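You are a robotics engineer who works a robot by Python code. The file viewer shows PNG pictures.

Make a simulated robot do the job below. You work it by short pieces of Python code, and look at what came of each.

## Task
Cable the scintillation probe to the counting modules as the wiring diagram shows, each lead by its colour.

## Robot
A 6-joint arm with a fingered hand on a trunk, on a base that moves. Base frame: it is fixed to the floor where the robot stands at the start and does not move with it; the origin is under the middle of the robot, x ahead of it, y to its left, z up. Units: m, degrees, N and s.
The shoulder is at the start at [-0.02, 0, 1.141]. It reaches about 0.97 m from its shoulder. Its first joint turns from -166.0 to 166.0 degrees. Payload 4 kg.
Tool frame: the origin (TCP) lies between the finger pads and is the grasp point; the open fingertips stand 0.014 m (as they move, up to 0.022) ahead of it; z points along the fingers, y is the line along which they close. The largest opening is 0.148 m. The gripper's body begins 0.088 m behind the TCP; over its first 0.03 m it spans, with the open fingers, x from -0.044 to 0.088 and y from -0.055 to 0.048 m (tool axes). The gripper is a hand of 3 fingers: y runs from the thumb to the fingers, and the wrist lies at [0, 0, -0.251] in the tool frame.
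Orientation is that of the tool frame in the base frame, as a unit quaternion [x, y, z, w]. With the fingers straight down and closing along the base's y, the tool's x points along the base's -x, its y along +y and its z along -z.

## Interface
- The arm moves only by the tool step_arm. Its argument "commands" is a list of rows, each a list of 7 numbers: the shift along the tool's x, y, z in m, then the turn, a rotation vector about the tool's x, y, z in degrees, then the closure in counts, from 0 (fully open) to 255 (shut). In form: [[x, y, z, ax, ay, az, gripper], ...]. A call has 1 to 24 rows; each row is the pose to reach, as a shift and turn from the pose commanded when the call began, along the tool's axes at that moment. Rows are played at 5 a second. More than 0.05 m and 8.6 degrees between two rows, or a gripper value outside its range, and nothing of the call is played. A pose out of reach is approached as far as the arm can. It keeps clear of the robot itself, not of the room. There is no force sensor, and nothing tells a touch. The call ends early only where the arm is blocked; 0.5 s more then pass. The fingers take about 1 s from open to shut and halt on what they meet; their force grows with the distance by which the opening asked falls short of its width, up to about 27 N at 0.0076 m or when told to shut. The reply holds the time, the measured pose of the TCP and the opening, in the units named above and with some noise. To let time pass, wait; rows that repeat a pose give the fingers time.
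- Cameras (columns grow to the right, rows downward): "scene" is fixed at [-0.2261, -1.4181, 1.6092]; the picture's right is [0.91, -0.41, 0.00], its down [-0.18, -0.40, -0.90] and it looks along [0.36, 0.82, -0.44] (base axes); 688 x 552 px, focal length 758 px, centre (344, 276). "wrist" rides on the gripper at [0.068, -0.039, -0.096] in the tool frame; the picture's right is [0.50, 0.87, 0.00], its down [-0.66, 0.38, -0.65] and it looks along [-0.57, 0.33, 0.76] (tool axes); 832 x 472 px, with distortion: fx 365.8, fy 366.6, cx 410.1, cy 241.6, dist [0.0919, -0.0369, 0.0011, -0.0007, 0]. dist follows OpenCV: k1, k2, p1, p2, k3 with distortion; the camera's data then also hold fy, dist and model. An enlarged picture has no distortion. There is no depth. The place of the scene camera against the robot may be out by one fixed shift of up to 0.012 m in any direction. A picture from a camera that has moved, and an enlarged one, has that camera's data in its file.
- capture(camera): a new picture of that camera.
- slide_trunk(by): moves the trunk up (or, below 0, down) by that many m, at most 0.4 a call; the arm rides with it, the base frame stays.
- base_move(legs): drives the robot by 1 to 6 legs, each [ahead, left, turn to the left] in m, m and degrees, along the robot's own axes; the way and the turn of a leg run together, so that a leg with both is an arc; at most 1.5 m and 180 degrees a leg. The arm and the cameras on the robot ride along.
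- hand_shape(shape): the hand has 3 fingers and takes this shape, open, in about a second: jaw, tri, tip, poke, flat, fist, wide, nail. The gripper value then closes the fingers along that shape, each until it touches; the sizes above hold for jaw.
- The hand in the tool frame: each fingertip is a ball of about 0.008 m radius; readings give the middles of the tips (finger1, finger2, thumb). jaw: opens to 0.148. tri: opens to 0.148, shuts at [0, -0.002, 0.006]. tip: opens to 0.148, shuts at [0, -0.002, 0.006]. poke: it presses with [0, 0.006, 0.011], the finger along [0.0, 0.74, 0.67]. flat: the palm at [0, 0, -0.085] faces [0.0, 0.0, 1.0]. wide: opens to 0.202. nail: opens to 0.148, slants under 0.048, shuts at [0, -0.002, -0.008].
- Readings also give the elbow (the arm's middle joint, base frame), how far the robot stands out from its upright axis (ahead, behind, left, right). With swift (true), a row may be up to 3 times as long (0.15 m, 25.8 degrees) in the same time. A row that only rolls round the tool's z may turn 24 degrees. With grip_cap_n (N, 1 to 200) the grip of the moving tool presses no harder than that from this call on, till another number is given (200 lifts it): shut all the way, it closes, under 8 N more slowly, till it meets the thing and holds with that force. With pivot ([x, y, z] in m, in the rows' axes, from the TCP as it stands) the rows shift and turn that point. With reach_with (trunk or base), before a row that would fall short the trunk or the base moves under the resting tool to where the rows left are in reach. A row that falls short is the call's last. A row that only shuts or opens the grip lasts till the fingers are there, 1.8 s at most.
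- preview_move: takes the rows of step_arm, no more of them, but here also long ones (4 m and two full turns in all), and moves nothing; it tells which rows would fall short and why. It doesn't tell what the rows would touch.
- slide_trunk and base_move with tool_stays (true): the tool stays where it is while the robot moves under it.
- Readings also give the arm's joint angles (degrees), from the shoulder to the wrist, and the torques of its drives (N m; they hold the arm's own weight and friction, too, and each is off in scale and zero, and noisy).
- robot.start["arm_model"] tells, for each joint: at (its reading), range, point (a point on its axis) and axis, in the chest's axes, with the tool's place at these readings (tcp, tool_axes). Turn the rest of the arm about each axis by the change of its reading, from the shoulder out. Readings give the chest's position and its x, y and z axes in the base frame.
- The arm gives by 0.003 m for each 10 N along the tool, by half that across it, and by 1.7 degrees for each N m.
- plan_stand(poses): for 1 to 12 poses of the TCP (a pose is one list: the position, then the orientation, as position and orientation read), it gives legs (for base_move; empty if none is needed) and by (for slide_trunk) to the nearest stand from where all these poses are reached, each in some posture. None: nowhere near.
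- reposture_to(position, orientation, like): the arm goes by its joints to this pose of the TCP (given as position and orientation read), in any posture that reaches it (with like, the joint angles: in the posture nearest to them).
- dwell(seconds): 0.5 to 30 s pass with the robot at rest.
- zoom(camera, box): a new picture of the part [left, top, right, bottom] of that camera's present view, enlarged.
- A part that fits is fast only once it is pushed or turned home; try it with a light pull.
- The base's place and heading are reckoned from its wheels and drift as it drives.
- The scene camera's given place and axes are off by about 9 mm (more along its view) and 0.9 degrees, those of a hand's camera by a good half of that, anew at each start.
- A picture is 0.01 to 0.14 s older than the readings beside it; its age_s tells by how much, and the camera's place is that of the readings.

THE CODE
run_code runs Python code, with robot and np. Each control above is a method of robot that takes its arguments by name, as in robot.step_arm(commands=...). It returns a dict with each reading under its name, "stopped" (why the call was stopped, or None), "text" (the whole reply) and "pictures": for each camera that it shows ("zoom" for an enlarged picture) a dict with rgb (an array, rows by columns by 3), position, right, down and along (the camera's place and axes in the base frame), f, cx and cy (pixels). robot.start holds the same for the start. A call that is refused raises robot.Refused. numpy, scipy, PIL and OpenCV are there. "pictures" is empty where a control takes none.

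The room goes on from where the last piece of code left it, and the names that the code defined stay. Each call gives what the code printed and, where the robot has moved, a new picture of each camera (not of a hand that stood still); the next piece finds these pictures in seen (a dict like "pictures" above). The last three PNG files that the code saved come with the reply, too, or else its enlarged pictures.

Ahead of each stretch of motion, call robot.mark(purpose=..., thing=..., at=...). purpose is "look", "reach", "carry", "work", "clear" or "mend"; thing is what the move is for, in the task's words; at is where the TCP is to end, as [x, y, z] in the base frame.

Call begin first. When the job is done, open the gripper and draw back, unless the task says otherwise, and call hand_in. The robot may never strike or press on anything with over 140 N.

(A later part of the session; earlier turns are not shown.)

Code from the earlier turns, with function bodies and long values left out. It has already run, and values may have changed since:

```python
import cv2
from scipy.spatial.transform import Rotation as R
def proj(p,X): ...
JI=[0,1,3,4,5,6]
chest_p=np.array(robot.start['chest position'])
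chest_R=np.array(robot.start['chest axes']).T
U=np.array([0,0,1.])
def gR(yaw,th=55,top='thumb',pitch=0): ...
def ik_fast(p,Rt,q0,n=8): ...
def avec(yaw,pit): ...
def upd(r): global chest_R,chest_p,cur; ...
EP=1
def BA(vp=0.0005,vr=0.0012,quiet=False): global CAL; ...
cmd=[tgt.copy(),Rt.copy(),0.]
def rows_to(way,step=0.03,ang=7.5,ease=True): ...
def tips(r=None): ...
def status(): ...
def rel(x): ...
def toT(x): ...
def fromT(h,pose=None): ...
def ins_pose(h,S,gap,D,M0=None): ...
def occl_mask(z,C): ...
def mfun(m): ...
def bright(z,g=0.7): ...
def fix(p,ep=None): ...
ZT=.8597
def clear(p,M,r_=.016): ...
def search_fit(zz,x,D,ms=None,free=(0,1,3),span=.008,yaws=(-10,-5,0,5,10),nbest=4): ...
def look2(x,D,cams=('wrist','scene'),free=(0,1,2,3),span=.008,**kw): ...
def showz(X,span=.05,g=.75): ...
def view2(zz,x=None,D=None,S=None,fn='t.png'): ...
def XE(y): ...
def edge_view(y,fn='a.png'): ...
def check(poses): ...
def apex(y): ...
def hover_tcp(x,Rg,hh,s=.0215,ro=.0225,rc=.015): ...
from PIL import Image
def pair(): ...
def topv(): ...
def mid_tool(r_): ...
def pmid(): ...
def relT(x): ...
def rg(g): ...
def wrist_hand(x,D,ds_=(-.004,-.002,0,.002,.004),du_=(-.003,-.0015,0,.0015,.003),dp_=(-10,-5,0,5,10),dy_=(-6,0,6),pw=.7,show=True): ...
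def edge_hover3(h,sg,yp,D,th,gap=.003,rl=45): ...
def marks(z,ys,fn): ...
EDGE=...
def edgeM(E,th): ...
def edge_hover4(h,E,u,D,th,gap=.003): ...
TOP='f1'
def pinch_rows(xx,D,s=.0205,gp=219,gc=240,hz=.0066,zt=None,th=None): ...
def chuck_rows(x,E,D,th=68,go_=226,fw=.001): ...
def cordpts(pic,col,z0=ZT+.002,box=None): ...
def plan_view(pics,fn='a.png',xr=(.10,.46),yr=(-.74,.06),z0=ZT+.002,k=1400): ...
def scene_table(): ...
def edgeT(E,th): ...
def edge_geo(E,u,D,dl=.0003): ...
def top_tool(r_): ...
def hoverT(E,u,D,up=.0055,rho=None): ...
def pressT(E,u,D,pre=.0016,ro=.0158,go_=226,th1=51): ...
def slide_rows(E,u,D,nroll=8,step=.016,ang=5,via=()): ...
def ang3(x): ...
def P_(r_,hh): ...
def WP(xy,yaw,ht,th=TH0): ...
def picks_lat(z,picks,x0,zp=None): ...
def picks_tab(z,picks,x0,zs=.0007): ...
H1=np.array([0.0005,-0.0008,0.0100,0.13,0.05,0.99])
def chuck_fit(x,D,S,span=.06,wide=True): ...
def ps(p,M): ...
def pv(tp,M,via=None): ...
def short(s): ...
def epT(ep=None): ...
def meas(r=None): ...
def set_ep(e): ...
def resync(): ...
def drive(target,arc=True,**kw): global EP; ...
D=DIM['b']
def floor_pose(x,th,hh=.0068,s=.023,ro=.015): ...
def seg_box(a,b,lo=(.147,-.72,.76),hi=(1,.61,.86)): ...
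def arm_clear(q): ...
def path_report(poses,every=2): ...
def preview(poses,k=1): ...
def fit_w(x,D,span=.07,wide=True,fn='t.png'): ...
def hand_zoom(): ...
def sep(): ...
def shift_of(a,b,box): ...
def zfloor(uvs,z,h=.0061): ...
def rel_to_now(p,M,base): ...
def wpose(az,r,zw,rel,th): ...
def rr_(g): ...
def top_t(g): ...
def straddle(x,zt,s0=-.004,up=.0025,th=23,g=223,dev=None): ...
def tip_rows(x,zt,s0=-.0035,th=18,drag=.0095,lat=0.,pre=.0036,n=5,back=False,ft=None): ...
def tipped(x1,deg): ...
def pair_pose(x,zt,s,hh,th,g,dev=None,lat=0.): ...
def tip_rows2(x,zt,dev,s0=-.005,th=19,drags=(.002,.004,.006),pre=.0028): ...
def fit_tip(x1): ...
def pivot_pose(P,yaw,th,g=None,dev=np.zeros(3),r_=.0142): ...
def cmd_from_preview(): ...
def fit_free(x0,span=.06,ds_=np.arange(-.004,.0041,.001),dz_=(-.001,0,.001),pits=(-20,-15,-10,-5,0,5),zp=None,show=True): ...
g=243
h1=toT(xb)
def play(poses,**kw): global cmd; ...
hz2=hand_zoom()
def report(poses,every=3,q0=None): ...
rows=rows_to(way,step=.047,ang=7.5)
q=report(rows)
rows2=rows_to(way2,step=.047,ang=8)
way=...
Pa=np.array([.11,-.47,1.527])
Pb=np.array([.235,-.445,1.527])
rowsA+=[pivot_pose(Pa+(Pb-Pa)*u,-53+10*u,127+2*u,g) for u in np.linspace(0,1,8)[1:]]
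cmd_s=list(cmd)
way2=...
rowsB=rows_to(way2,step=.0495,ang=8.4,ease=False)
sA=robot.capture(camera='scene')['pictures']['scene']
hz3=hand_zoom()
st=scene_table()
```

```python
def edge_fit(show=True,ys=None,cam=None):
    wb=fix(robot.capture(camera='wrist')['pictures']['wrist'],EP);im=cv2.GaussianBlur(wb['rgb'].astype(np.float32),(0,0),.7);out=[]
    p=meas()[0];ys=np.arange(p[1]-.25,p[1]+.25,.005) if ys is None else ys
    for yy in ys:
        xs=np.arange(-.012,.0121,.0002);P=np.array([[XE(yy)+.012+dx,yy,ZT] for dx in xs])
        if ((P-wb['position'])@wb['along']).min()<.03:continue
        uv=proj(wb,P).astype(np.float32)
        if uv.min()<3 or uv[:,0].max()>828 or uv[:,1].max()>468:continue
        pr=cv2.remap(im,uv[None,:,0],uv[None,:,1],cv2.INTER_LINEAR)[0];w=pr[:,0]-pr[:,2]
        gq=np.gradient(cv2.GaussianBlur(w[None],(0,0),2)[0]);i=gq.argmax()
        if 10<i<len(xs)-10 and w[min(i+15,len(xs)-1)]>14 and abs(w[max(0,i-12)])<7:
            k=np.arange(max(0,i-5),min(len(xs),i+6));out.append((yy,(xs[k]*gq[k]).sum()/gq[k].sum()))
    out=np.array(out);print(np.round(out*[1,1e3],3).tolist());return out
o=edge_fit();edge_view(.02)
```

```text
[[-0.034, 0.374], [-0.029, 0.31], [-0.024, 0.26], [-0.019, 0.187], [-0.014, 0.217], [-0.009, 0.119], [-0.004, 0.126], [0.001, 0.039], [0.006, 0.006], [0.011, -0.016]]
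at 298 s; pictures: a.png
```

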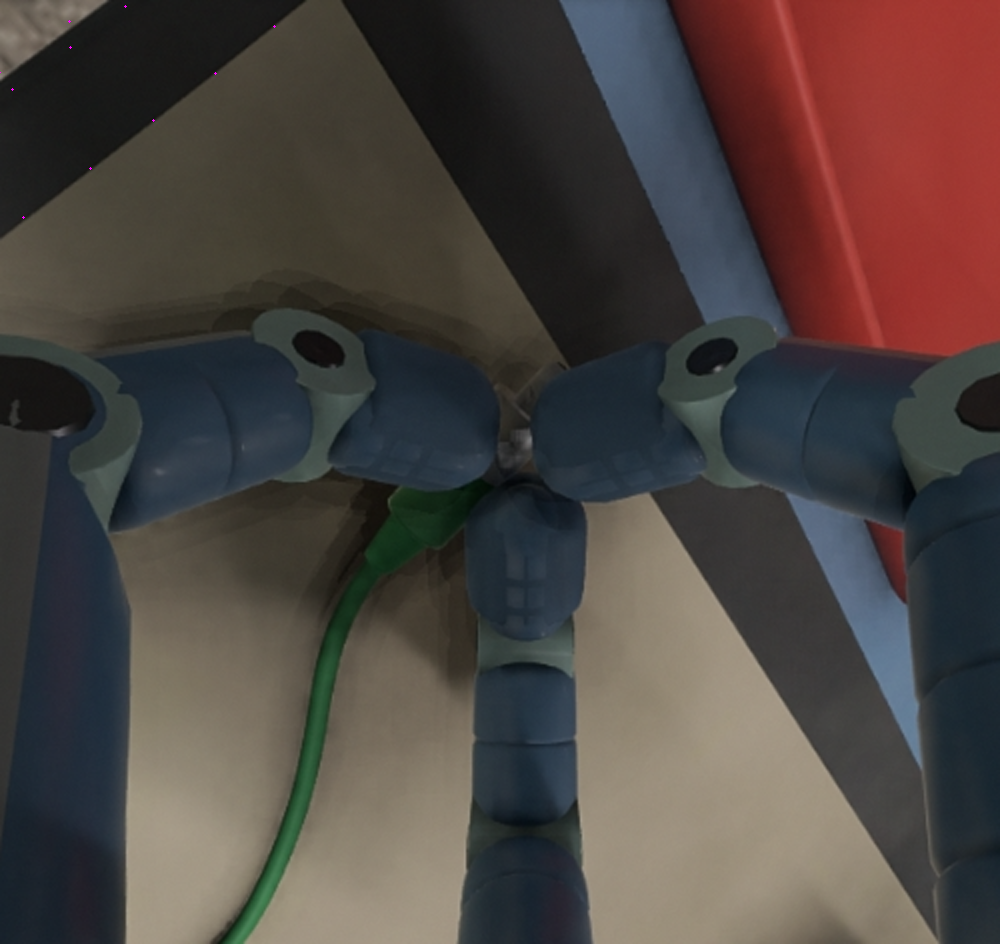

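```python
DEV=np.array([-.0022,.0005,-.0002])
Pn=cmd[0]+cmd[1]@mid_tool(.0136);print(Pn-U*ZT)
x0=np.array([.2195,.0243,ZT+.0061,108,0])
Mh=gR(104,32,'f1');ph=hover_tcp(x0,Mh,.025,s=.0205)
rows=[pivot_pose(Pn-U*.005,93,33,243),pivot_pose(Pn-U*.008,96,33,243),pivot_pose(Pn-U*.008,96,33,215)]
rows+=[((rows[-1][0]+ph)/2+U*.002,gR(100,32.5,'f1'),205),(ph,Mh,205)];check(rows);preview(rows)
robot.mark(purpose='mend',thing='green plug: set down and take anew',at=ph.tolist())
r=play(rows,grip_cap_n=3);status()
zz=showz(x0[:3]-avec(x0[3],0)*.012,.10);view2(zz,x0,D)
```

```text
[0.225  0.0103 0.0205]
end q [ -43.   12.   88. -160.  -83.  123.] margin [121.  92.  52.   4.  32.  43.] min|j6| 75.0 max step 4.0
5 every row is in reach
fingertips at the last pose, as now bent (base frame): [[0.222, 0.018, 0.899], [0.237, 0.008, 0.889], [0.215, 0.002, 0.889]]
t 300.4 p [0.2219 0.0161 0.8836] err mm [-3.5  1.2 -0.1] deg [-0.01 -0.14 -0.12] w 0.029 stopped None
dev mm [-3.5  1.2 -0.1] deg [-0.01 -0.14 -0.12] w 0.029 tq [-1.7, -11.47, 0.25, -8.22, 0.36, -0.39, -0.09]
 r [22.2 21.6 21.7] z [-8.5 -9.8 -7.6] world [[0.2188, 0.0301, 0.9025], [0.2437, 0.0071, 0.8865], [0.2067, -0.0011, 0.8843]]
at 300 s; pictures: scene, wrist, t.png
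```

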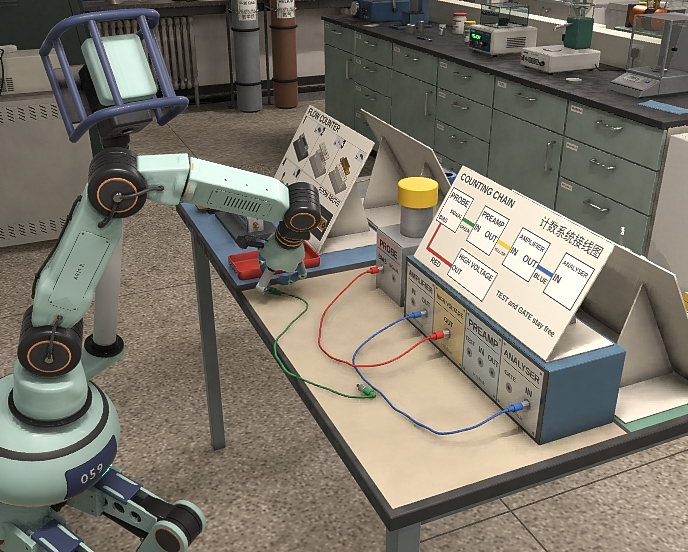

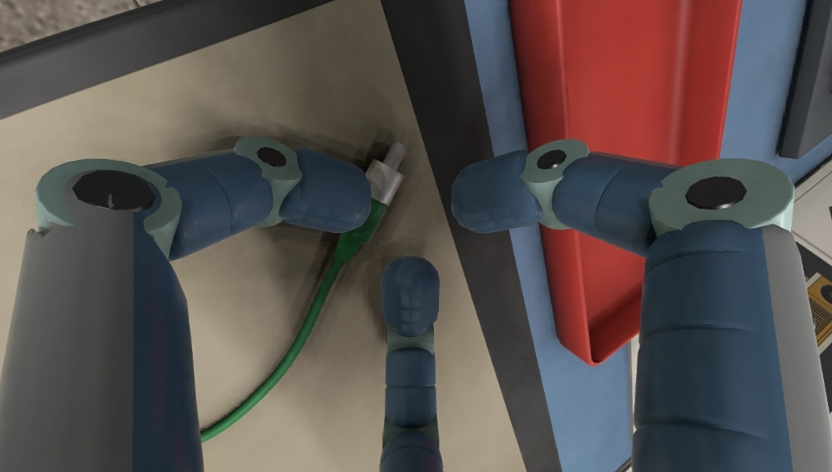

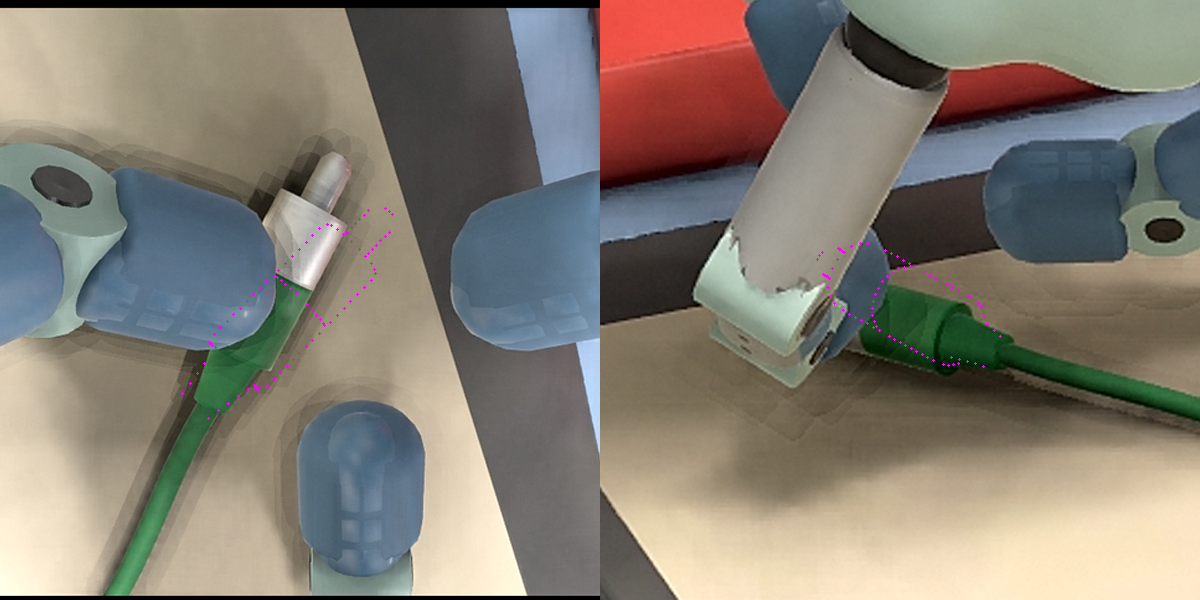

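```python
z=zz[0];x0=picks_tab(z,[(.009,(338,157)),(0,(316,207)),(-.0375,(210,405))],np.r_[x0[:3],128,0])
x1=look2(np.r_[x0[:2],ZT+.0061,x0[3],0],D,cams=('wrist',),free=(0,1,3),span=.003)
for dy in(0,-10,-15):
  for th in(30,33,36):
    Mh=gR(x1[3]+dy,th,'f1');ph=hover_tcp(x1,Mh,.008,s=.0215,ro=.015);q,e=ik_fast(ph,Mh,cur['joint angles'],30);print(dy,th,np.round(q[JI]))
```

```text
picks [  0.21     0.021    0.8654 128.8844   2.9065] [ 1.2 -0.4 -1.1 -0.1  0.   0.6 -0.5  0.   1. ]
fit [  0.2098   0.021    0.8658 126.9947   0.    ] score 0.247
  s 1.9 dist 38.9 up 36.7
  s -31.4 dist 27.9 up 20.7
  s -15.8 dist 24.3 up 18.5
0 30 [ -46.   17.   82. -168.  -91.  106.]
0 33 [ -45.   19.   81. -166.  -93.  106.]
0 36 [ -44.   20.   80. -164.  -96.  105.]
-10 30 [ -44.   15.   86. -165.  -86.  113.]
-10 33 [ -43.   16.   85. -163.  -88.  112.]
-10 36 [ -42.   17.   84. -161.  -90.  111.]
-15 30 [ -44.   14.   88. -164.  -84.  117.]
-15 33 [ -42.   15.   87. -161.  -86.  115.]
-15 36 [ -41.   16.   86. -159.  -88.  114.]
at 300 s; pictures: t.png
```

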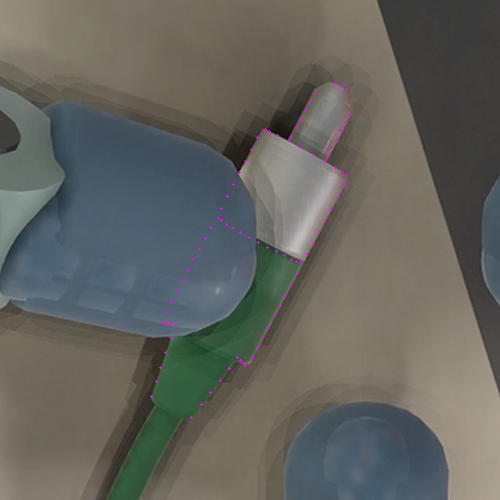

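```python
def with_chest(base,zc):
    global chest_p,chest_R
    bow=np.interp(zc,[.858,1.144],[14.0,6.65]);off=np.interp(zc,[.858,1.144],[-.042,-.045])
    chest_p=np.r_[np.array(base[:2])+avec(base[2],0)[:2]*off,zc];chest_R=R.from_euler('ZY',[base[2],bow],degrees=True).as_matrix()
def eval_poses(poses,base,zc,seeds=([-20,10,0,90,-150,-70,120],[0,30,0,90,-60,-40,90],[10,10,0,100,150,-60,-40],[0,30,0,80,60,-40,0])):
    with_chest(base,zc);out=[]
    for nm,(p,M) in poses.items():
        best=None
        for s in seeds:
            q,e=ik_fast(p,M,s,40);q=(q+180)%360-180
            if e<1e-3 and q[3]>0 and q[5]<0:best=q;break
        out.append('%s %s'%(nm,'none' if best is None else np.round(best[JI]).astype(int).tolist()))
    upd(cur);return out
Ep=EDGE['front+'];xF=np.array([.243,-.415,ZT+.0061,100,0])
Mi=gR(0,80,'f1')
poses={'pinchN':(hover_tcp(x1,gR(127,31,'f1'),.008),gR(127,31,'f1')),'roll':hoverT(Ep,.02,D),'chuck':(hoverT(Ep,.02,D)[0],edgeT(Ep,54)),'signal':ins_pose(H1,CAL['F']['signal'],0,D,Mi),'pinchF':(hover_tcp(xF,gR(100,31,'f1'),.008),gR(100,31,'f1')),'prein':ins_pose(H1,CAL['F']['pre_in'],-.009,D,Mi)}
for base,zc in(((-.2306,.004,-51),.858),((-.2306,.004,-51),1.0),((-.2306,.004,-51),1.144),((-.21,-.1,-20),1.144),((-.196,-.2,0),1.144)):
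    print(base,zc);print('  '+'\n  '.join(eval_poses(poses,base,zc)))
```

```text
(-0.2306, 0.004, -51) 0.858
  pinchN [-45, 17, 82, -167, -92, 106]
  roll [-33, -17, 133, -129, -47, 86]
  chuck [-22, -4, 128, -120, -70, 69]
  signal [-33, 11, 114, -25, -40, 70]
  pinchF none
  prein [0, 39, 60, -81, -50, 127]
(-0.2306, 0.004, -51) 1.0
  pinchN [-41, 29, 93, -165, -74, 97]
  roll [-28, 5, 143, -99, -39, 44]
  chuck [-20, 19, 132, -111, -62, 43]
  signal [-31, 32, 116, -22, -59, 64]
  pinchF none
  prein [0, 54, 62, -71, -53, 110]
(-0.2306, 0.004, -51) 1.144
  pinchN [-39, 47, 93, -161, -60, 89]
  roll none
  chuck none
  signal [-29, 56, 108, -21, -71, 61]
  pinchF none
  prein [0, 75, 50, -66, -56, 103]
(-0.21, -0.1, -20) 1.144
  pinchN [-20, 43, 99, -152, -54, 93]
  roll [163, -172, 147, 36, -113, 162]
  chuck [-5, 46, 136, -78, -61, 11]
  signal [-13, 54, 116, -6, -78, 59]
  pinchF [23, 63, 54, -159, -83, 89]
  prein [24, 64, 82, -49, -64, 84]
(-0.196, -0.2, 0) 1.144
  pinchN [-12, 43, 100, -145, -51, 98]
  roll [-20, 36, 147, -24, -52, 2]
  chuck [-5, 46, 140, -57, -66, 9]
  signal [-8, 54, 118, 10, -80, 59]
  pinchF [36, 52, 80, -153, -69, 88]
  prein [36, 58, 100, -37, -71, 73]
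at 300 s; pictures: none, as the robot has not moved
```

```python
poses['chuckF']=(hoverT(Ep,-.40,D)[0],edgeT(Ep,54));poses['rollF']=hoverT(Ep,-.40,D)
for base,zc in(((-.23,-.17,0),.858),((-.23,-.17,-15),.858),((-.22,-.12,-15),.858),((-.23,-.17,-5),1.0),((-.235,-.19,0),1.144)):
    print(base,zc);print('  '+'\n  '.join(eval_poses(poses,base,zc)))
```

```text
(-0.23, -0.17, 0) 0.858
  pinchN [-10, 14, 83, -155, -86, 117]
  roll [-16, -21, 135, -121, -24, 105]
  chuck [1, -12, 136, -97, -55, 71]
  signal [-5, 7, 119, 9, -42, 53]
  pinchF [41, 34, 52, -151, -107, 101]
  prein [41, 23, 96, -54, -52, 105]
  chuckF [58, 22, 95, -125, -103, 60]
  rollF [58, 8, 107, -125, -83, 61]
(-0.23, -0.17, -15) 0.858
  pinchN [-26, 15, 83, -158, -85, 119]
  roll [-33, -20, 136, -128, -21, 111]
  chuck [-16, -11, 136, -99, -51, 71]
  signal [-20, 7, 119, 10, -42, 49]
  pinchF [25, 33, 52, -154, -107, 102]
  prein [25, 21, 96, -55, -50, 104]
  chuckF [42, 19, 94, -127, -102, 61]
  rollF [42, 6, 106, -127, -82, 63]
(-0.22, -0.12, -15) 0.858
  pinchN [-20, 12, 86, -159, -86, 114]
  roll [-21, -23, 138, -123, -31, 99]
  chuck [-5, -12, 137, -104, -60, 70]
  signal [-13, 6, 121, -1, -42, 58]
  pinchF [29, 40, 39, -154, -113, 100]
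  prein [30, 25, 90, -60, -52, 109]
  chuckF [46, 25, 86, -128, -106, 61]
  rollF [47, 11, 99, -129, -86, 61]
(-0.23, -0.17, -5) 1.0
  pinchN [-14, 27, 93, -153, -68, 108]
  roll [-18, 3, 145, -56, -28, 33]
  chuck [-4, 15, 141, -77, -56, 37]
  signal [-9, 29, 120, 6, -62, 56]
  pinchF [33, 42, 65, -155, -89, 95]
  prein [33, 40, 98, -44, -59, 88]
  chuckF [49, 37, 99, -127, -89, 49]
  rollF [48, 23, 114, -122, -67, 47]
(-0.235, -0.19, 0) 1.144
  pinchN [-10, 46, 91, -148, -56, 100]
  roll [-16, 36, 141, -31, -47, 5]
  chuck [-3, 46, 134, -62, -63, 15]
  signal [-6, 55, 111, 8, -74, 58]
  pinchF [35, 57, 69, -154, -74, 92]
  prein [-145, -148, 92, 49, -47, -159]
  chuckF [-130, -148, 97, 82, -125, 134]
  rollF [49, 44, 115, -111, -54, 30]
at 300 s; pictures: none, as the robot has not moved
```

```python
def preview_at(seq,base):
    preview([rel_to_now(p,M,base)+(205,) for p,M in seq])
B3=(-.232,-.17,-5)
up=lambda pm,h=.05:(pm[0]+U*h,pm[1])
preview_at([up(poses['pinchN']),poses['pinchN'],hoverT(Ep,.02,D,rho=0),poses['roll'],poses['chuck'],(np.array([.26,-.06,.94]),gR(50,70,'f1')),poses['signal']],B3)
preview_at([up(poses['pinchF'],.1),poses['pinchF'],hoverT(Ep,-.38,D,rho=0),poses['rollF'],poses['chuckF'],(np.array([.28,-.45,.94]),gR(45,70,'f1')),poses['prein']],B3)
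```

```text
7 every row is in reach
fingertips at the last pose, as now bent (base frame): [[0.238, -0.448, 0.941], [0.22, -0.457, 0.907], [0.249, -0.432, 0.907]]
7 would fall short: row 1, 2 (row 1: joint 5 at its end (1 is at the shoulder); short by 0.056 m and 5.0 degrees; another posture of the arm reaches the last pose; with reach_with the robot looks for a place from which the rows are in reach)
fingertips at the last pose, as now bent (base frame): [[-0.022, -0.69, 0.94], [-0.04, -0.699, 0.907], [-0.012, -0.674, 0.907]]
at 300 s; pictures: scene, wrist
```

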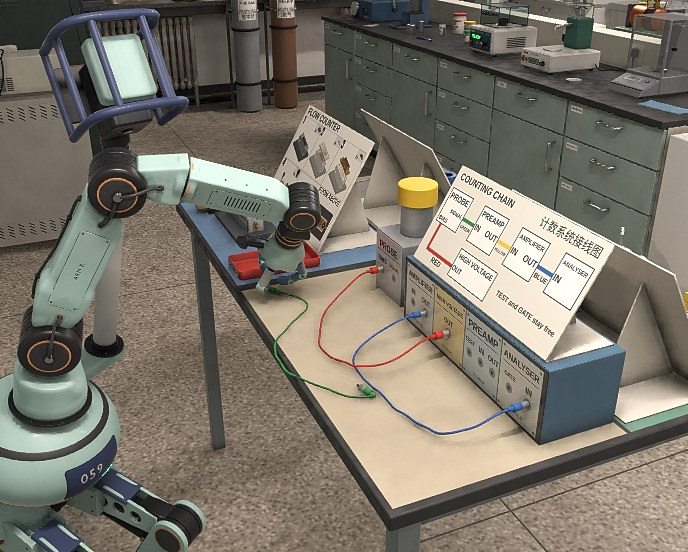

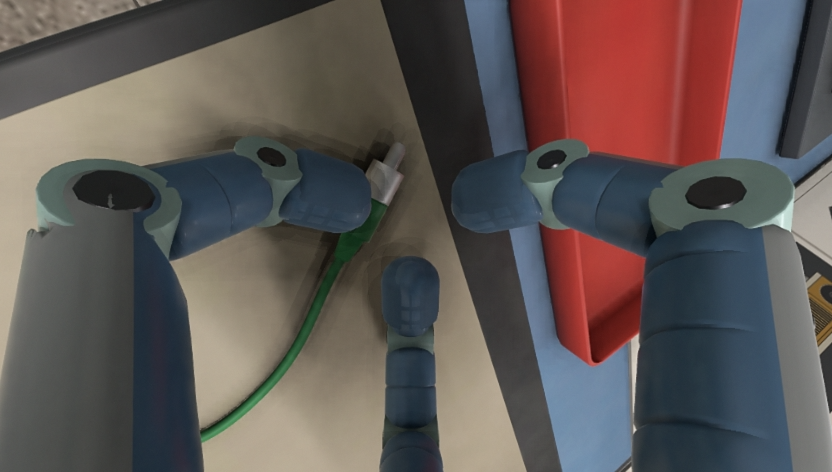

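```python
robot.mark(purpose='reach',thing='green plug',at=cmd[0].tolist())
r=drive((-.232,-.195,-5),tool_stays=True);print(cur['chest position']);o=edge_fit()
zz=showz(x1[:3]-avec(x1[3],0)*.012,.10);view2(zz,x1,D)
```

```text
[[0.09476021967546559, -0.18128175088996956, 46.0]]
stopped None base [-0.2377, -0.1949, -6.1] tcp [0.2243 0.0118 0.8845] q [-16.9, 8.0, 0.0, 89.3, -150.7, -73.3, 137.7] t 307.3
[-0.278, -0.1898, 0.8577]
[[-0.047, 1.449], [-0.042, 1.459], [-0.037, 1.452], [-0.032, 1.418], [-0.027, 1.467]]
at 307 s; pictures: scene, wrist, t.png
```

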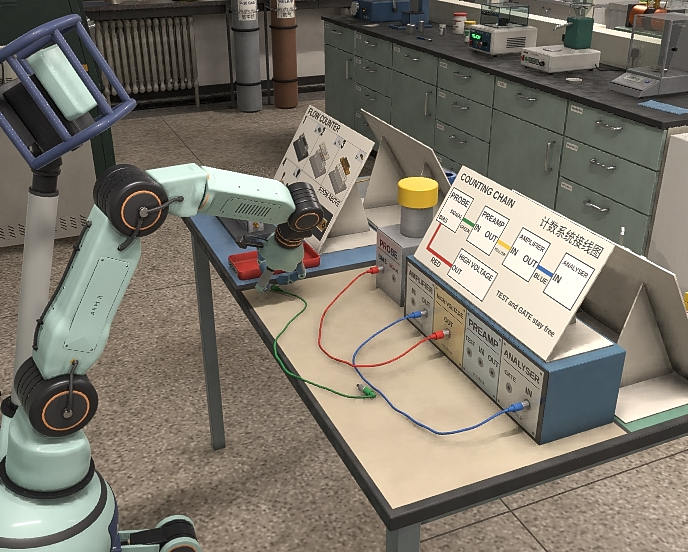

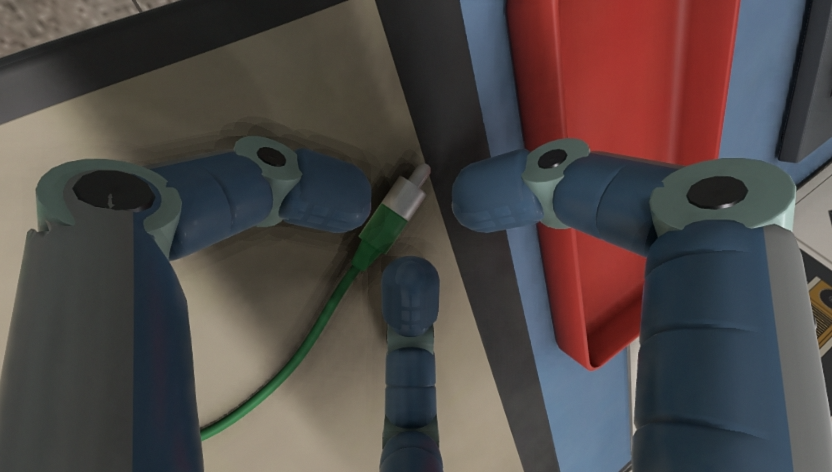

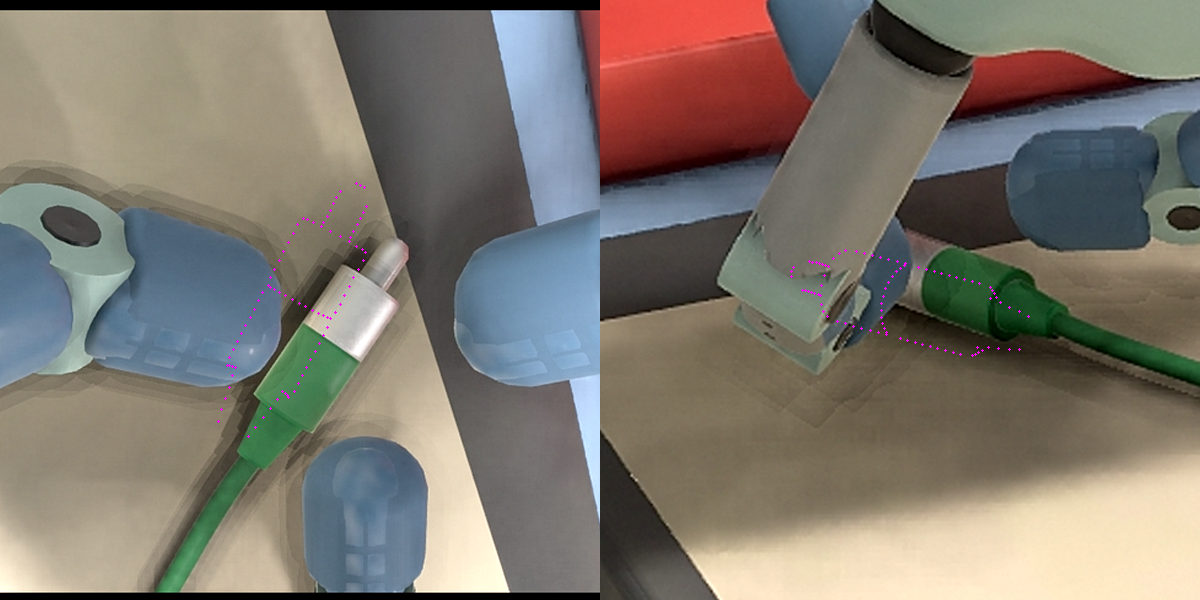

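```python
set_ep([-.00145,0,0]);DEV=np.array([-.002,.0007,-.0001]);resync();print(meas()[0]-cmd[0]);pc=cmd_from_preview();print(pc-cmd[0]);cmd[0]=pc
zz=showz(x1[:3]-avec(x1[3],0)*.012,.10)
x0=picks_tab(zz[0],[(.009,(404,245)),(0,(373,283)),(-.0375,(262,462))],x1)
x2=look2(np.r_[x0[:2],ZT+.0061,x0[3],0],D,cams=('wrist',),free=(0,1,3),span=.003)
view2(zz,x2,D,fn='a.png')
```

```text
[-0.0019  0.0011 -0.0003]
[-0.0012 -0.0003 -0.0002]
picks [  0.2217   0.0251   0.8654 123.0719   2.7131] [-0.5 -1.9  1.1  1.6 -0.5  0.4 -0.6 -0.1  0.9]
fit [  0.2194   0.0243   0.8658 119.3783   0.    ] score 0.327
  s 4.0 dist 37.6 up 37.6
  s -29.3 dist 23.4 up 21.2
  s -18.1 dist 32.5 up 19.1
at 307 s; pictures: scene, wrist, t.png, a.png
```

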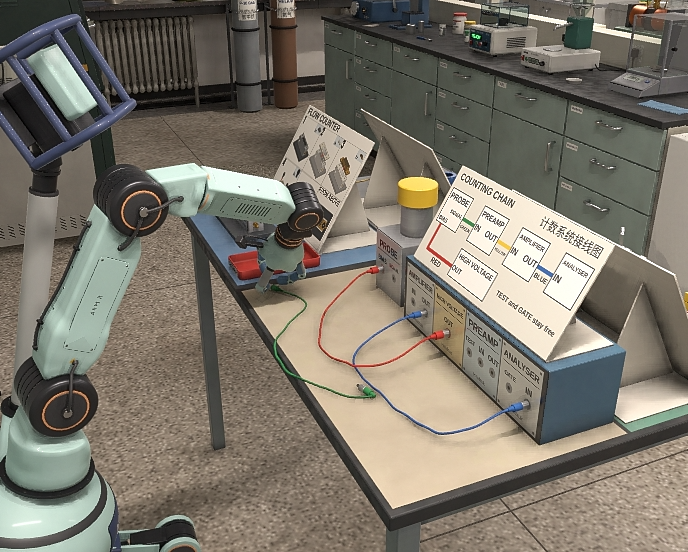

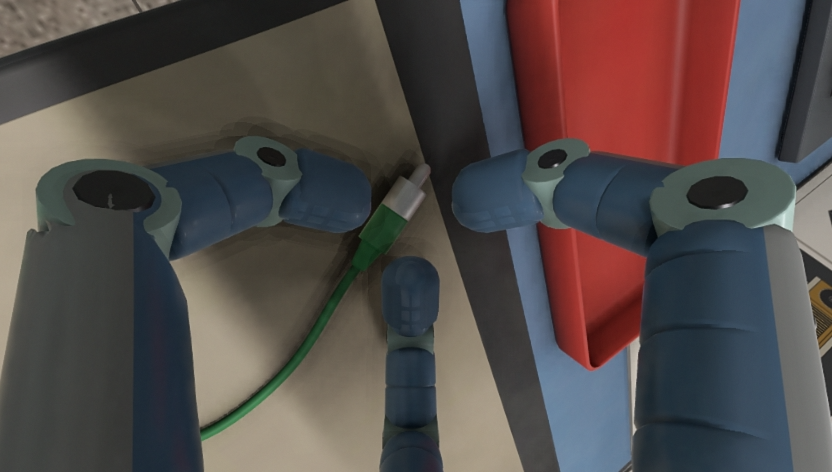

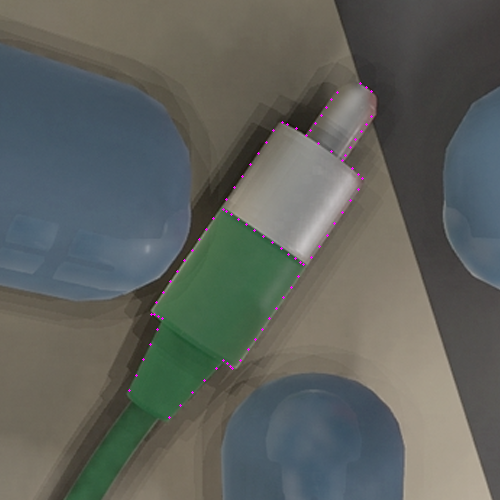

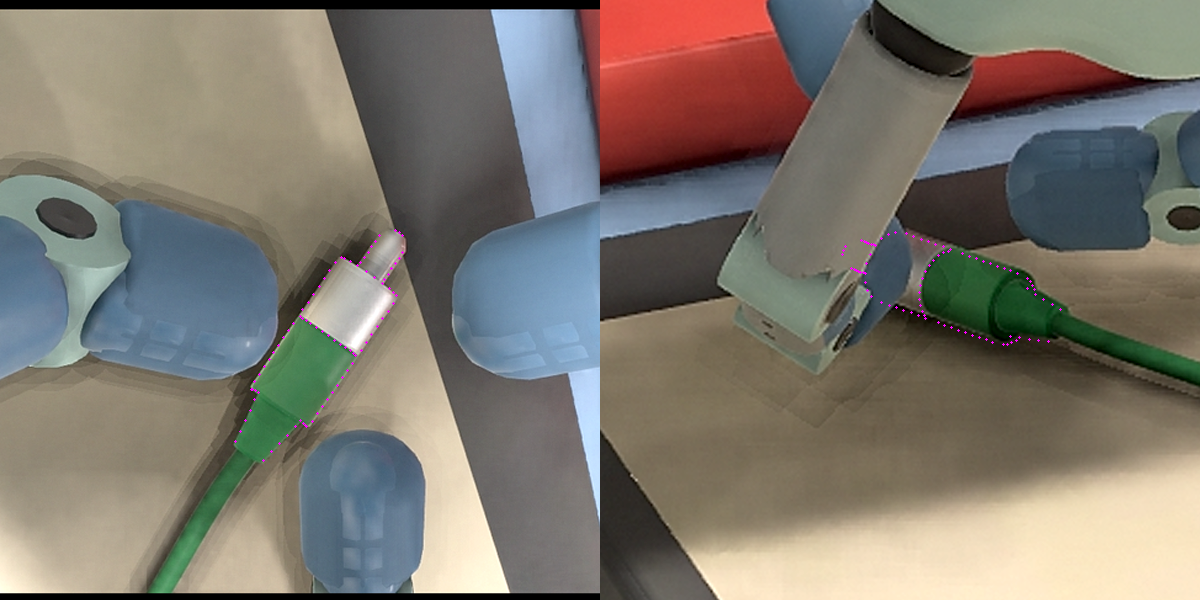

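```python
xr=x2.copy();xr[:3]-=avec(x2[3]+90,0)*.0008;xr[3]-=1
rows=pinch_rows(xr,D,s=.0210,hz=.0072,gc=238);Q=check(rows)
robot.mark(purpose='reach',thing='green plug',at=rows[-1][0].tolist())
r=play(rows,grip_cap_n=6);status()
xa=fit_free(xr,ds_=np.arange(-.004,.0021,.001),dz_=(0,),pits=(-5,0,5),zp=ZT+.0061);h0=toT(xa)
```

```text
shift [  4.2   3.  -20.5] yaw 14.9
end q [ -18.   14.   83. -153.  -80.  126.] margin [146.  95.  61.  11.  33.  40.] min|j6| 78.0 max step 5.0
t 309.3 p [0.2255 0.0158 0.8668] err mm [-0.1  1.4  3. ] deg [-0.32  0.06 -0.29] w 0.0167 stopped None
dev mm [-0.1  1.4  3. ] deg [-0.32  0.06 -0.29] w 0.0167 tq [-1.54, -11.8, 0.06, -7.34, 0.28, 0.43, -0.16]
 r [11.3 13.7 16.5] z [-11.5  -9.2 -10.1] world [[0.2244, 0.0191, 0.8825], [0.241, 0.012, 0.871], [0.2191, -0.002, 0.8709]]
0.24 [  0.2168   0.0247   0.8662 124.9315  -0.7442]
0.239 [  0.2168   0.0248   0.8661 124.9534  -0.7487]
0.239 [  0.2168   0.0247   0.8661 124.9435  -0.7476]
   s -9.1 up 16.5 lat 0.1 | s -24.4 up 6.8 lat -11.5 | s -23.3 up 1.8 lat 14.0  theta 32.6 yaw -6.8
  s -9.1 dist 16.5 up 16.2
  s -24.4 dist 13.4 up 4.5
  s -23.3 dist 14.2 up 4.4
at 309 s; pictures: scene, wrist, t.png
```

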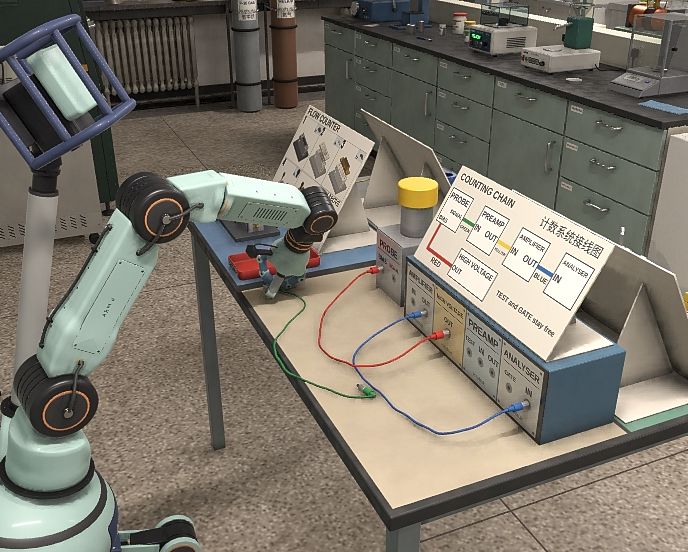

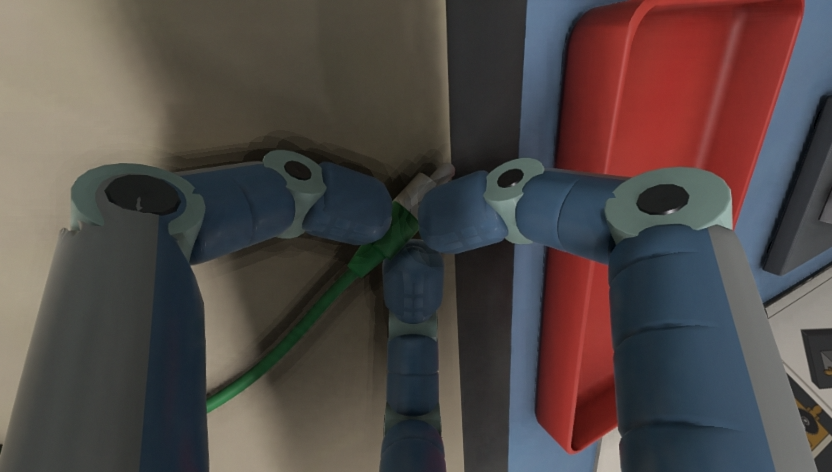

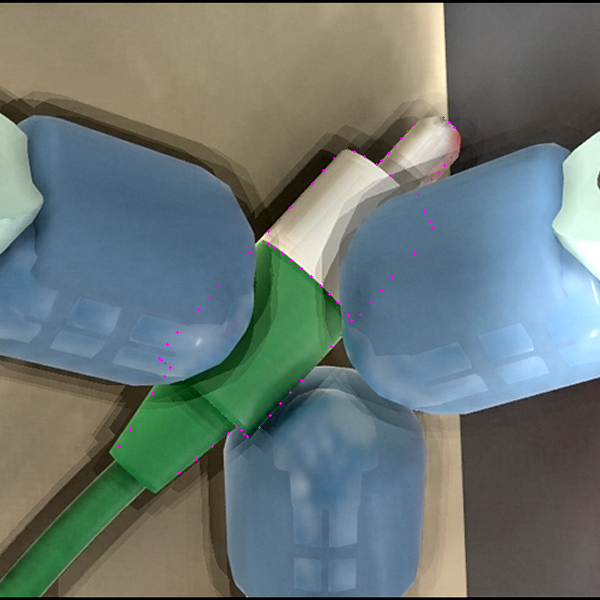

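```python
dv=np.array([-.0025,.0010,0])
xh=xa.copy();xh[3]=122;xk=xa.copy();xk[3]=125
rows=[(cmd[0]+U*.004,cmd[1],221),pair_pose(xh,ZT,-.0225,.0145,31,221,dv),pair_pose(xk,ZT,-.0215,.0140,30,221,dv)]
r=play(rows,grip_cap_n=4);status()
xb=fit_free(xa,ds_=np.arange(-.003,.0031,.001),dz_=(0,),pits=(0,),zp=ZT+.0061)
```

```text
t 310.4 p [0.2249 0.0171 0.8711] err mm [-0.1  1.6 -0.3] deg [-0.04  0.38  0.1 ] w 0.019 stopped None
dev mm [-0.1  1.6 -0.3] deg [-0.04  0.38  0.1 ] w 0.019 tq [-0.8, -13.54, 0.11, -8.01, 0.33, -0.21, 0.0]
 r [16.3 16.8 18.4] z [-9.1 -8.8 -8.3] world [[0.2195, 0.0248, 0.8871], [0.2435, 0.0167, 0.8748], [0.2189, -0.002, 0.8738]]
0.256 [  0.2185   0.0264   0.8651 118.1854  -0.1708]
0.256 [  0.2185   0.0264   0.8651 118.132   -0.3092]
0.256 [  0.2185   0.0265   0.865  118.2644  -0.0476]
   s -1.9 up 21.6 lat -4.5 | s -20.4 up 6.1 lat -19.0 | s -25.3 up 11.0 lat 11.1  theta 30.3 yaw 6.9
  s -1.9 dist 22.1 up 22.1
  s -20.4 dist 20.0 up 9.7
  s -25.3 dist 15.7 up 8.6
at 311 s; pictures: scene, wrist, t.png
```

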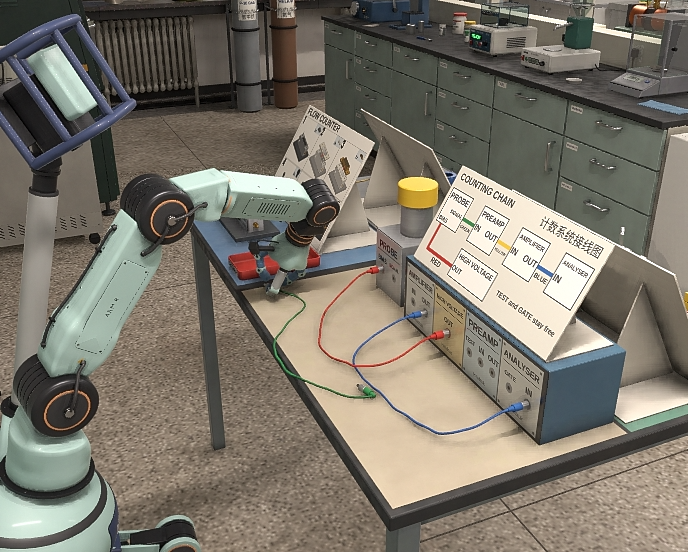

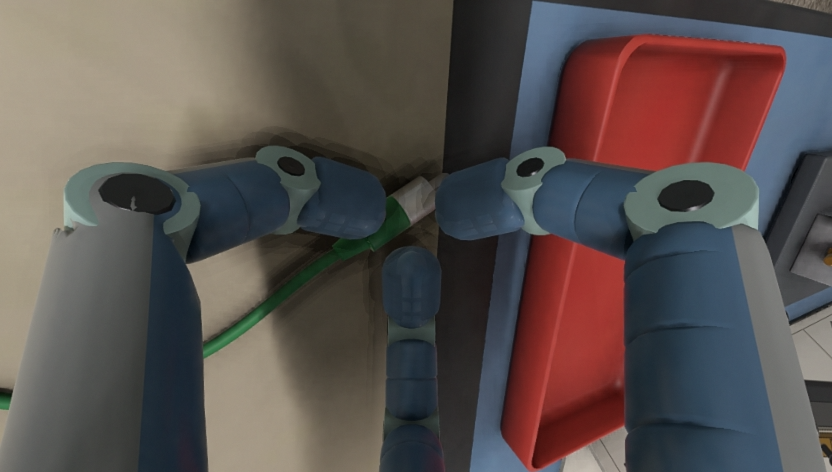

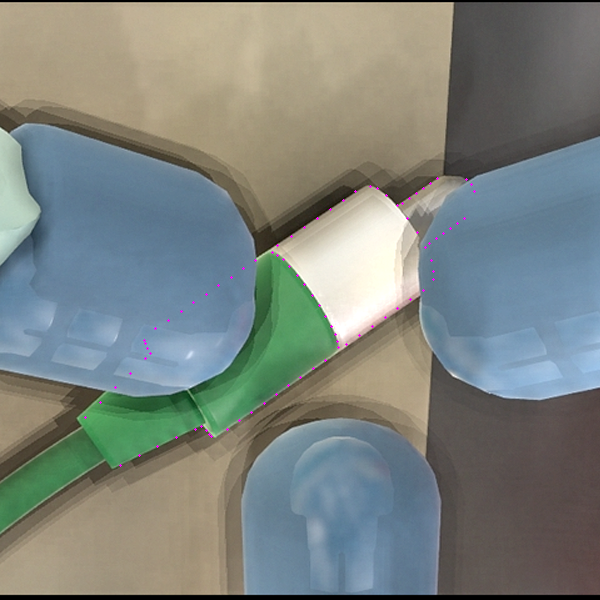

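```python
def over_plug(x,s_top,up_top,th,g=None,lat=0.):
    # TCP command that puts the top finger (as read now) at s_top along the plug, up_top over its axis
    p,M=meas();dev=p-cmd[0];g=cmd[2] if g is None else g;ft=topv()*rr_(g)+np.array([0,0,-.008])
    Mc=gR(x[3],th,TOP);Mm=M@cmd[1].T@Mc;T=x[:3]+avec(x[3],0)*s_top+U*up_top+avec(x[3]+90,0)*lat;return T-Mm@ft-dev,Mc,g
def lat_of(x):
    l=avec(x[3]+90,0);T=tips();d=(T-x[:3])@l*1e3;i,j,k=pair();print('lateral: top %.1f pair mid %.1f'%(d[k],(d[i]+d[j])/2));return d
xc=np.r_[xb[:2],ZT+.0061,xb[3],0];xc=search_fit([showz(xc[:3],.07)[0]],xc,D,None,(0,1,3),span=.001,yaws=(0,));lat_of(xc)
rows=[over_plug(xc,0,.0205,30),over_plug(xc,0,.0180,30)];print(np.round((rows[-1][0]-cmd[0])*1e3,1))
r=play(rows);status()
z=showz(xc[:3]-avec(xc[3],0)*.012,.07)[0];ms=[mfun(occl_mask(z,xc[:3]-avec(xc[3],0)*.02))]
xc=search_fit([z],xc,D,ms,(0,1,3),span=.002,yaws=(-3,0,3));rel(xc);lat_of(xc);view2([z],xc,D)
```

```text
fit [  0.2182   0.0261   0.8658 118.088    0.    ] score 0.25
lateral: top -0.6 pair mid -2.6
[-1.5 -0.9 -3. ]
t 311.3 p [0.2229 0.0145 0.8694] err mm [-0.6 -0.1  1. ] deg [-0.29 -0.17  0.14] w 0.0199 stopped None
dev mm [-0.6 -0.1  1. ] deg [-0.29 -0.17  0.14] w 0.0199 tq [-0.6, -13.45, 0.09, -8.07, 0.21, -0.28, -0.13]
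 r [17.5 17.4 18.4] z [-8.1 -7.4 -8.3] world [[0.2176, 0.0243, 0.8851], [0.2415, 0.0121, 0.8717], [0.2146, -0.0037, 0.872]]
fit [  0.2173   0.0268   0.8658 120.0238   0.    ] score 0.261
  s -2.2 dist 19.3 up 19.3
  s -24.8 dist 14.9 up 5.9
  s -25.0 dist 18.7 up 6.2
lateral: top 1.0 pair mid 2.0
at 314 s; pictures: scene, wrist, t.png
```

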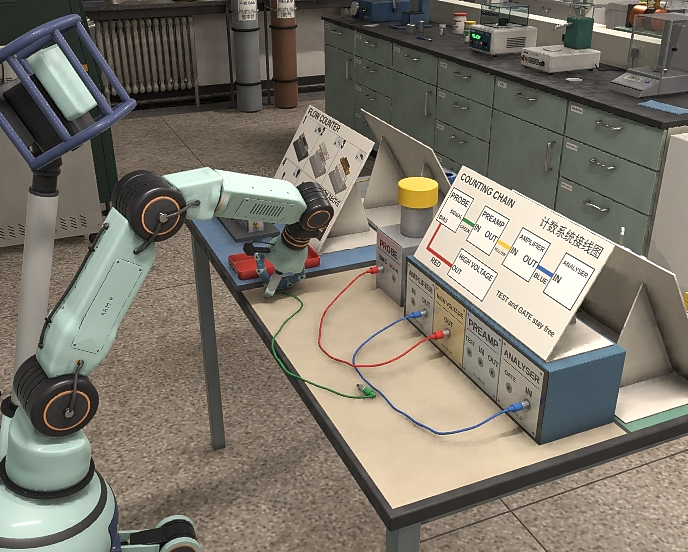

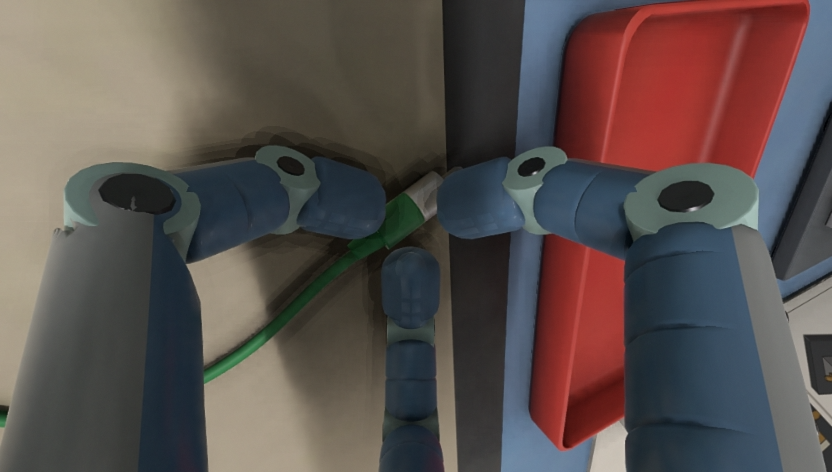

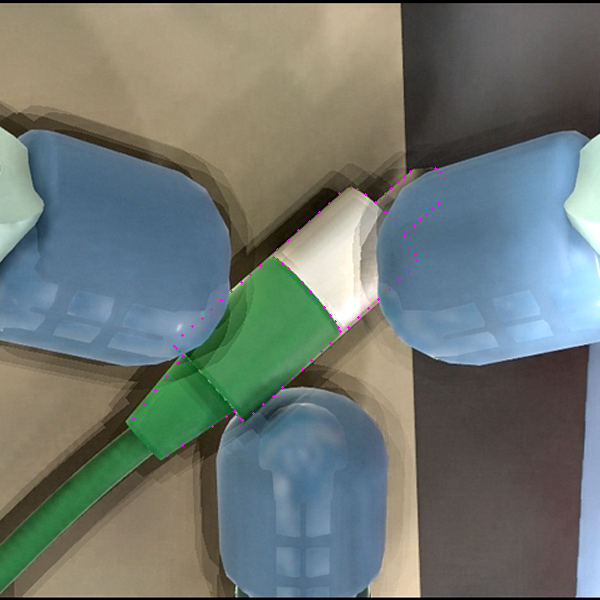

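```python
z=showz(xc[:3]-avec(xc[3],0)*.012,.07)[0];ms=[mfun(occl_mask(z,xc[:3]-avec(xc[3],0)*.02))]
xd=search_fit([z],xc,D,ms,(0,1,3),span=.003,yaws=(-3,0,3));lat_of(xd)
xm=(xc+xd)/2;d=lat_of(xm);l=avec(xm[3]+90,0);a=avec(xm[3],0)
sh=a*.0030-l*(d[0]*.5+(d[1]+d[2])*.25)*1e-3
rows=[(cmd[0]+sh-U*.0010,cmd[1],221),(cmd[0]+sh-U*.0020,cmd[1],230),(cmd[0]+sh-U*.0020,cmd[1],238)]
r=play(rows,grip_cap_n=4);status()
xa=fit_free(xm,ds_=np.arange(-.003,.0021,.001),dz_=(0,),pits=(-4,0,4),zp=ZT+.0061);h0=toT(xa);lat_of(xa)
```

```text
fit [  0.2167   0.0273   0.8658 111.3195   0.    ] score 0.153
lateral: top 0.3 pair mid -2.2
lateral: top 0.7 pair mid -0.1
t 319.4 p [0.2216 0.0212 0.8665] err mm [-0.9  3.7  0.1] deg [-0.19 -0.12  0.15] w 0.0141 stopped None
dev mm [-0.9  3.7  0.1] deg [-0.19 -0.12  0.15] w 0.0141 tq [-0.8, -13.19, 0.03, -7.91, 0.27, -0.3, -0.1]
 r [12.8 14.2 13.6] z [-9.9 -8.9 -8.6] world [[0.2191, 0.0268, 0.8815], [0.2375, 0.0197, 0.8718], [0.2158, 0.0067, 0.8707]]
0.143 [  0.2176   0.0267   0.8658 124.6124  17.3113]
0.138 [  0.2227   0.0293   0.8581 117.3414 -13.2264]
0.138 [  0.2205   0.0278   0.8622 123.5389   0.7193]
   s 3.9 up 14.4 lat 5.0 | s -14.6 up 14.8 lat -7.0 | s -13.3 up 3.3 lat 15.4  theta 12.4 yaw -6.1
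  s 3.9 dist 15.2 up 14.5
  s -14.6 dist 16.4 up 10.2
  s -13.3 dist 15.8 up 8.9
lateral: top -1.3 pair mid 0.2
at 319 s; pictures: scene, wrist, t.png
```

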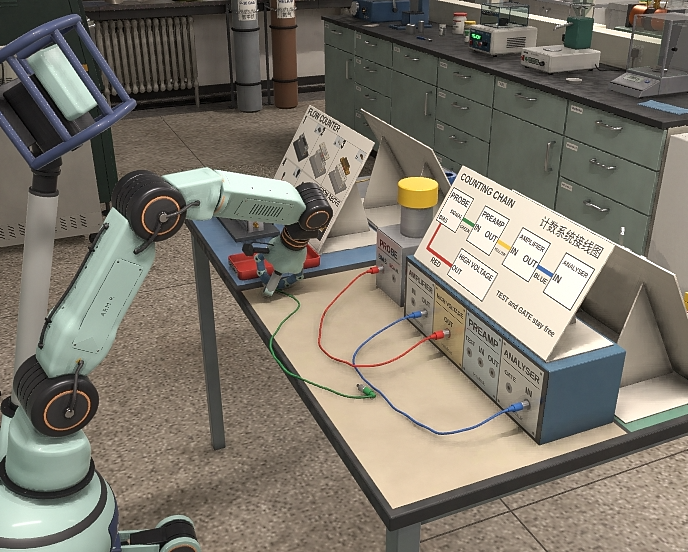

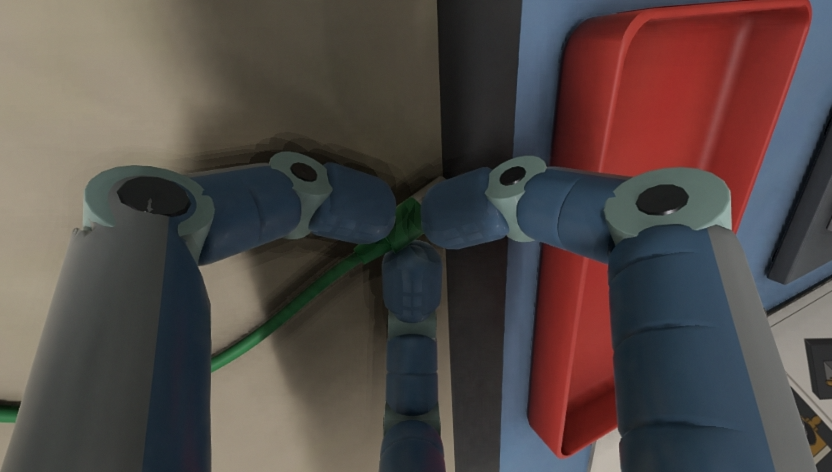

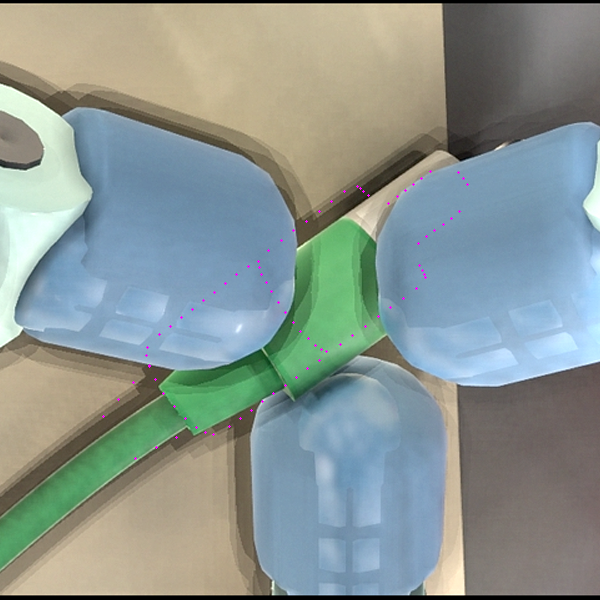

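```python
st=scene_table();plan_view([st],'a.png',yr=(-.62,.10))
x0=xm.copy();x0[:3]+=avec(xm[3],0)*.010;x0[3]=114
xa=fit_free(x0,ds_=np.arange(-.004,.0051,.001),dz_=(0,),pits=(-3,0,3),zp=ZT+.0061);h0=toT(xa);lat_of(xa)
```

```text
0.194 [  0.2161   0.0366   0.8653 114.1701   1.5243]
0.194 [  0.2163   0.0368   0.8649 113.6769   0.832 ]
0.192 [  0.2161   0.0362   0.8657 112.6029  -0.2044]
   s -9.7 up 16.5 lat -0.8 | s -24.0 up 5.4 lat -13.4 | s -27.0 up 7.7 lat 11.6  theta 28.2 yaw 4.1
  s -9.7 dist 16.5 up 16.5
  s -24.0 dist 14.5 up 7.1
  s -27.0 dist 13.9 up 6.2
lateral: top 1.3 pair mid -0.0
at 319 s; pictures: a.png, t.png
```

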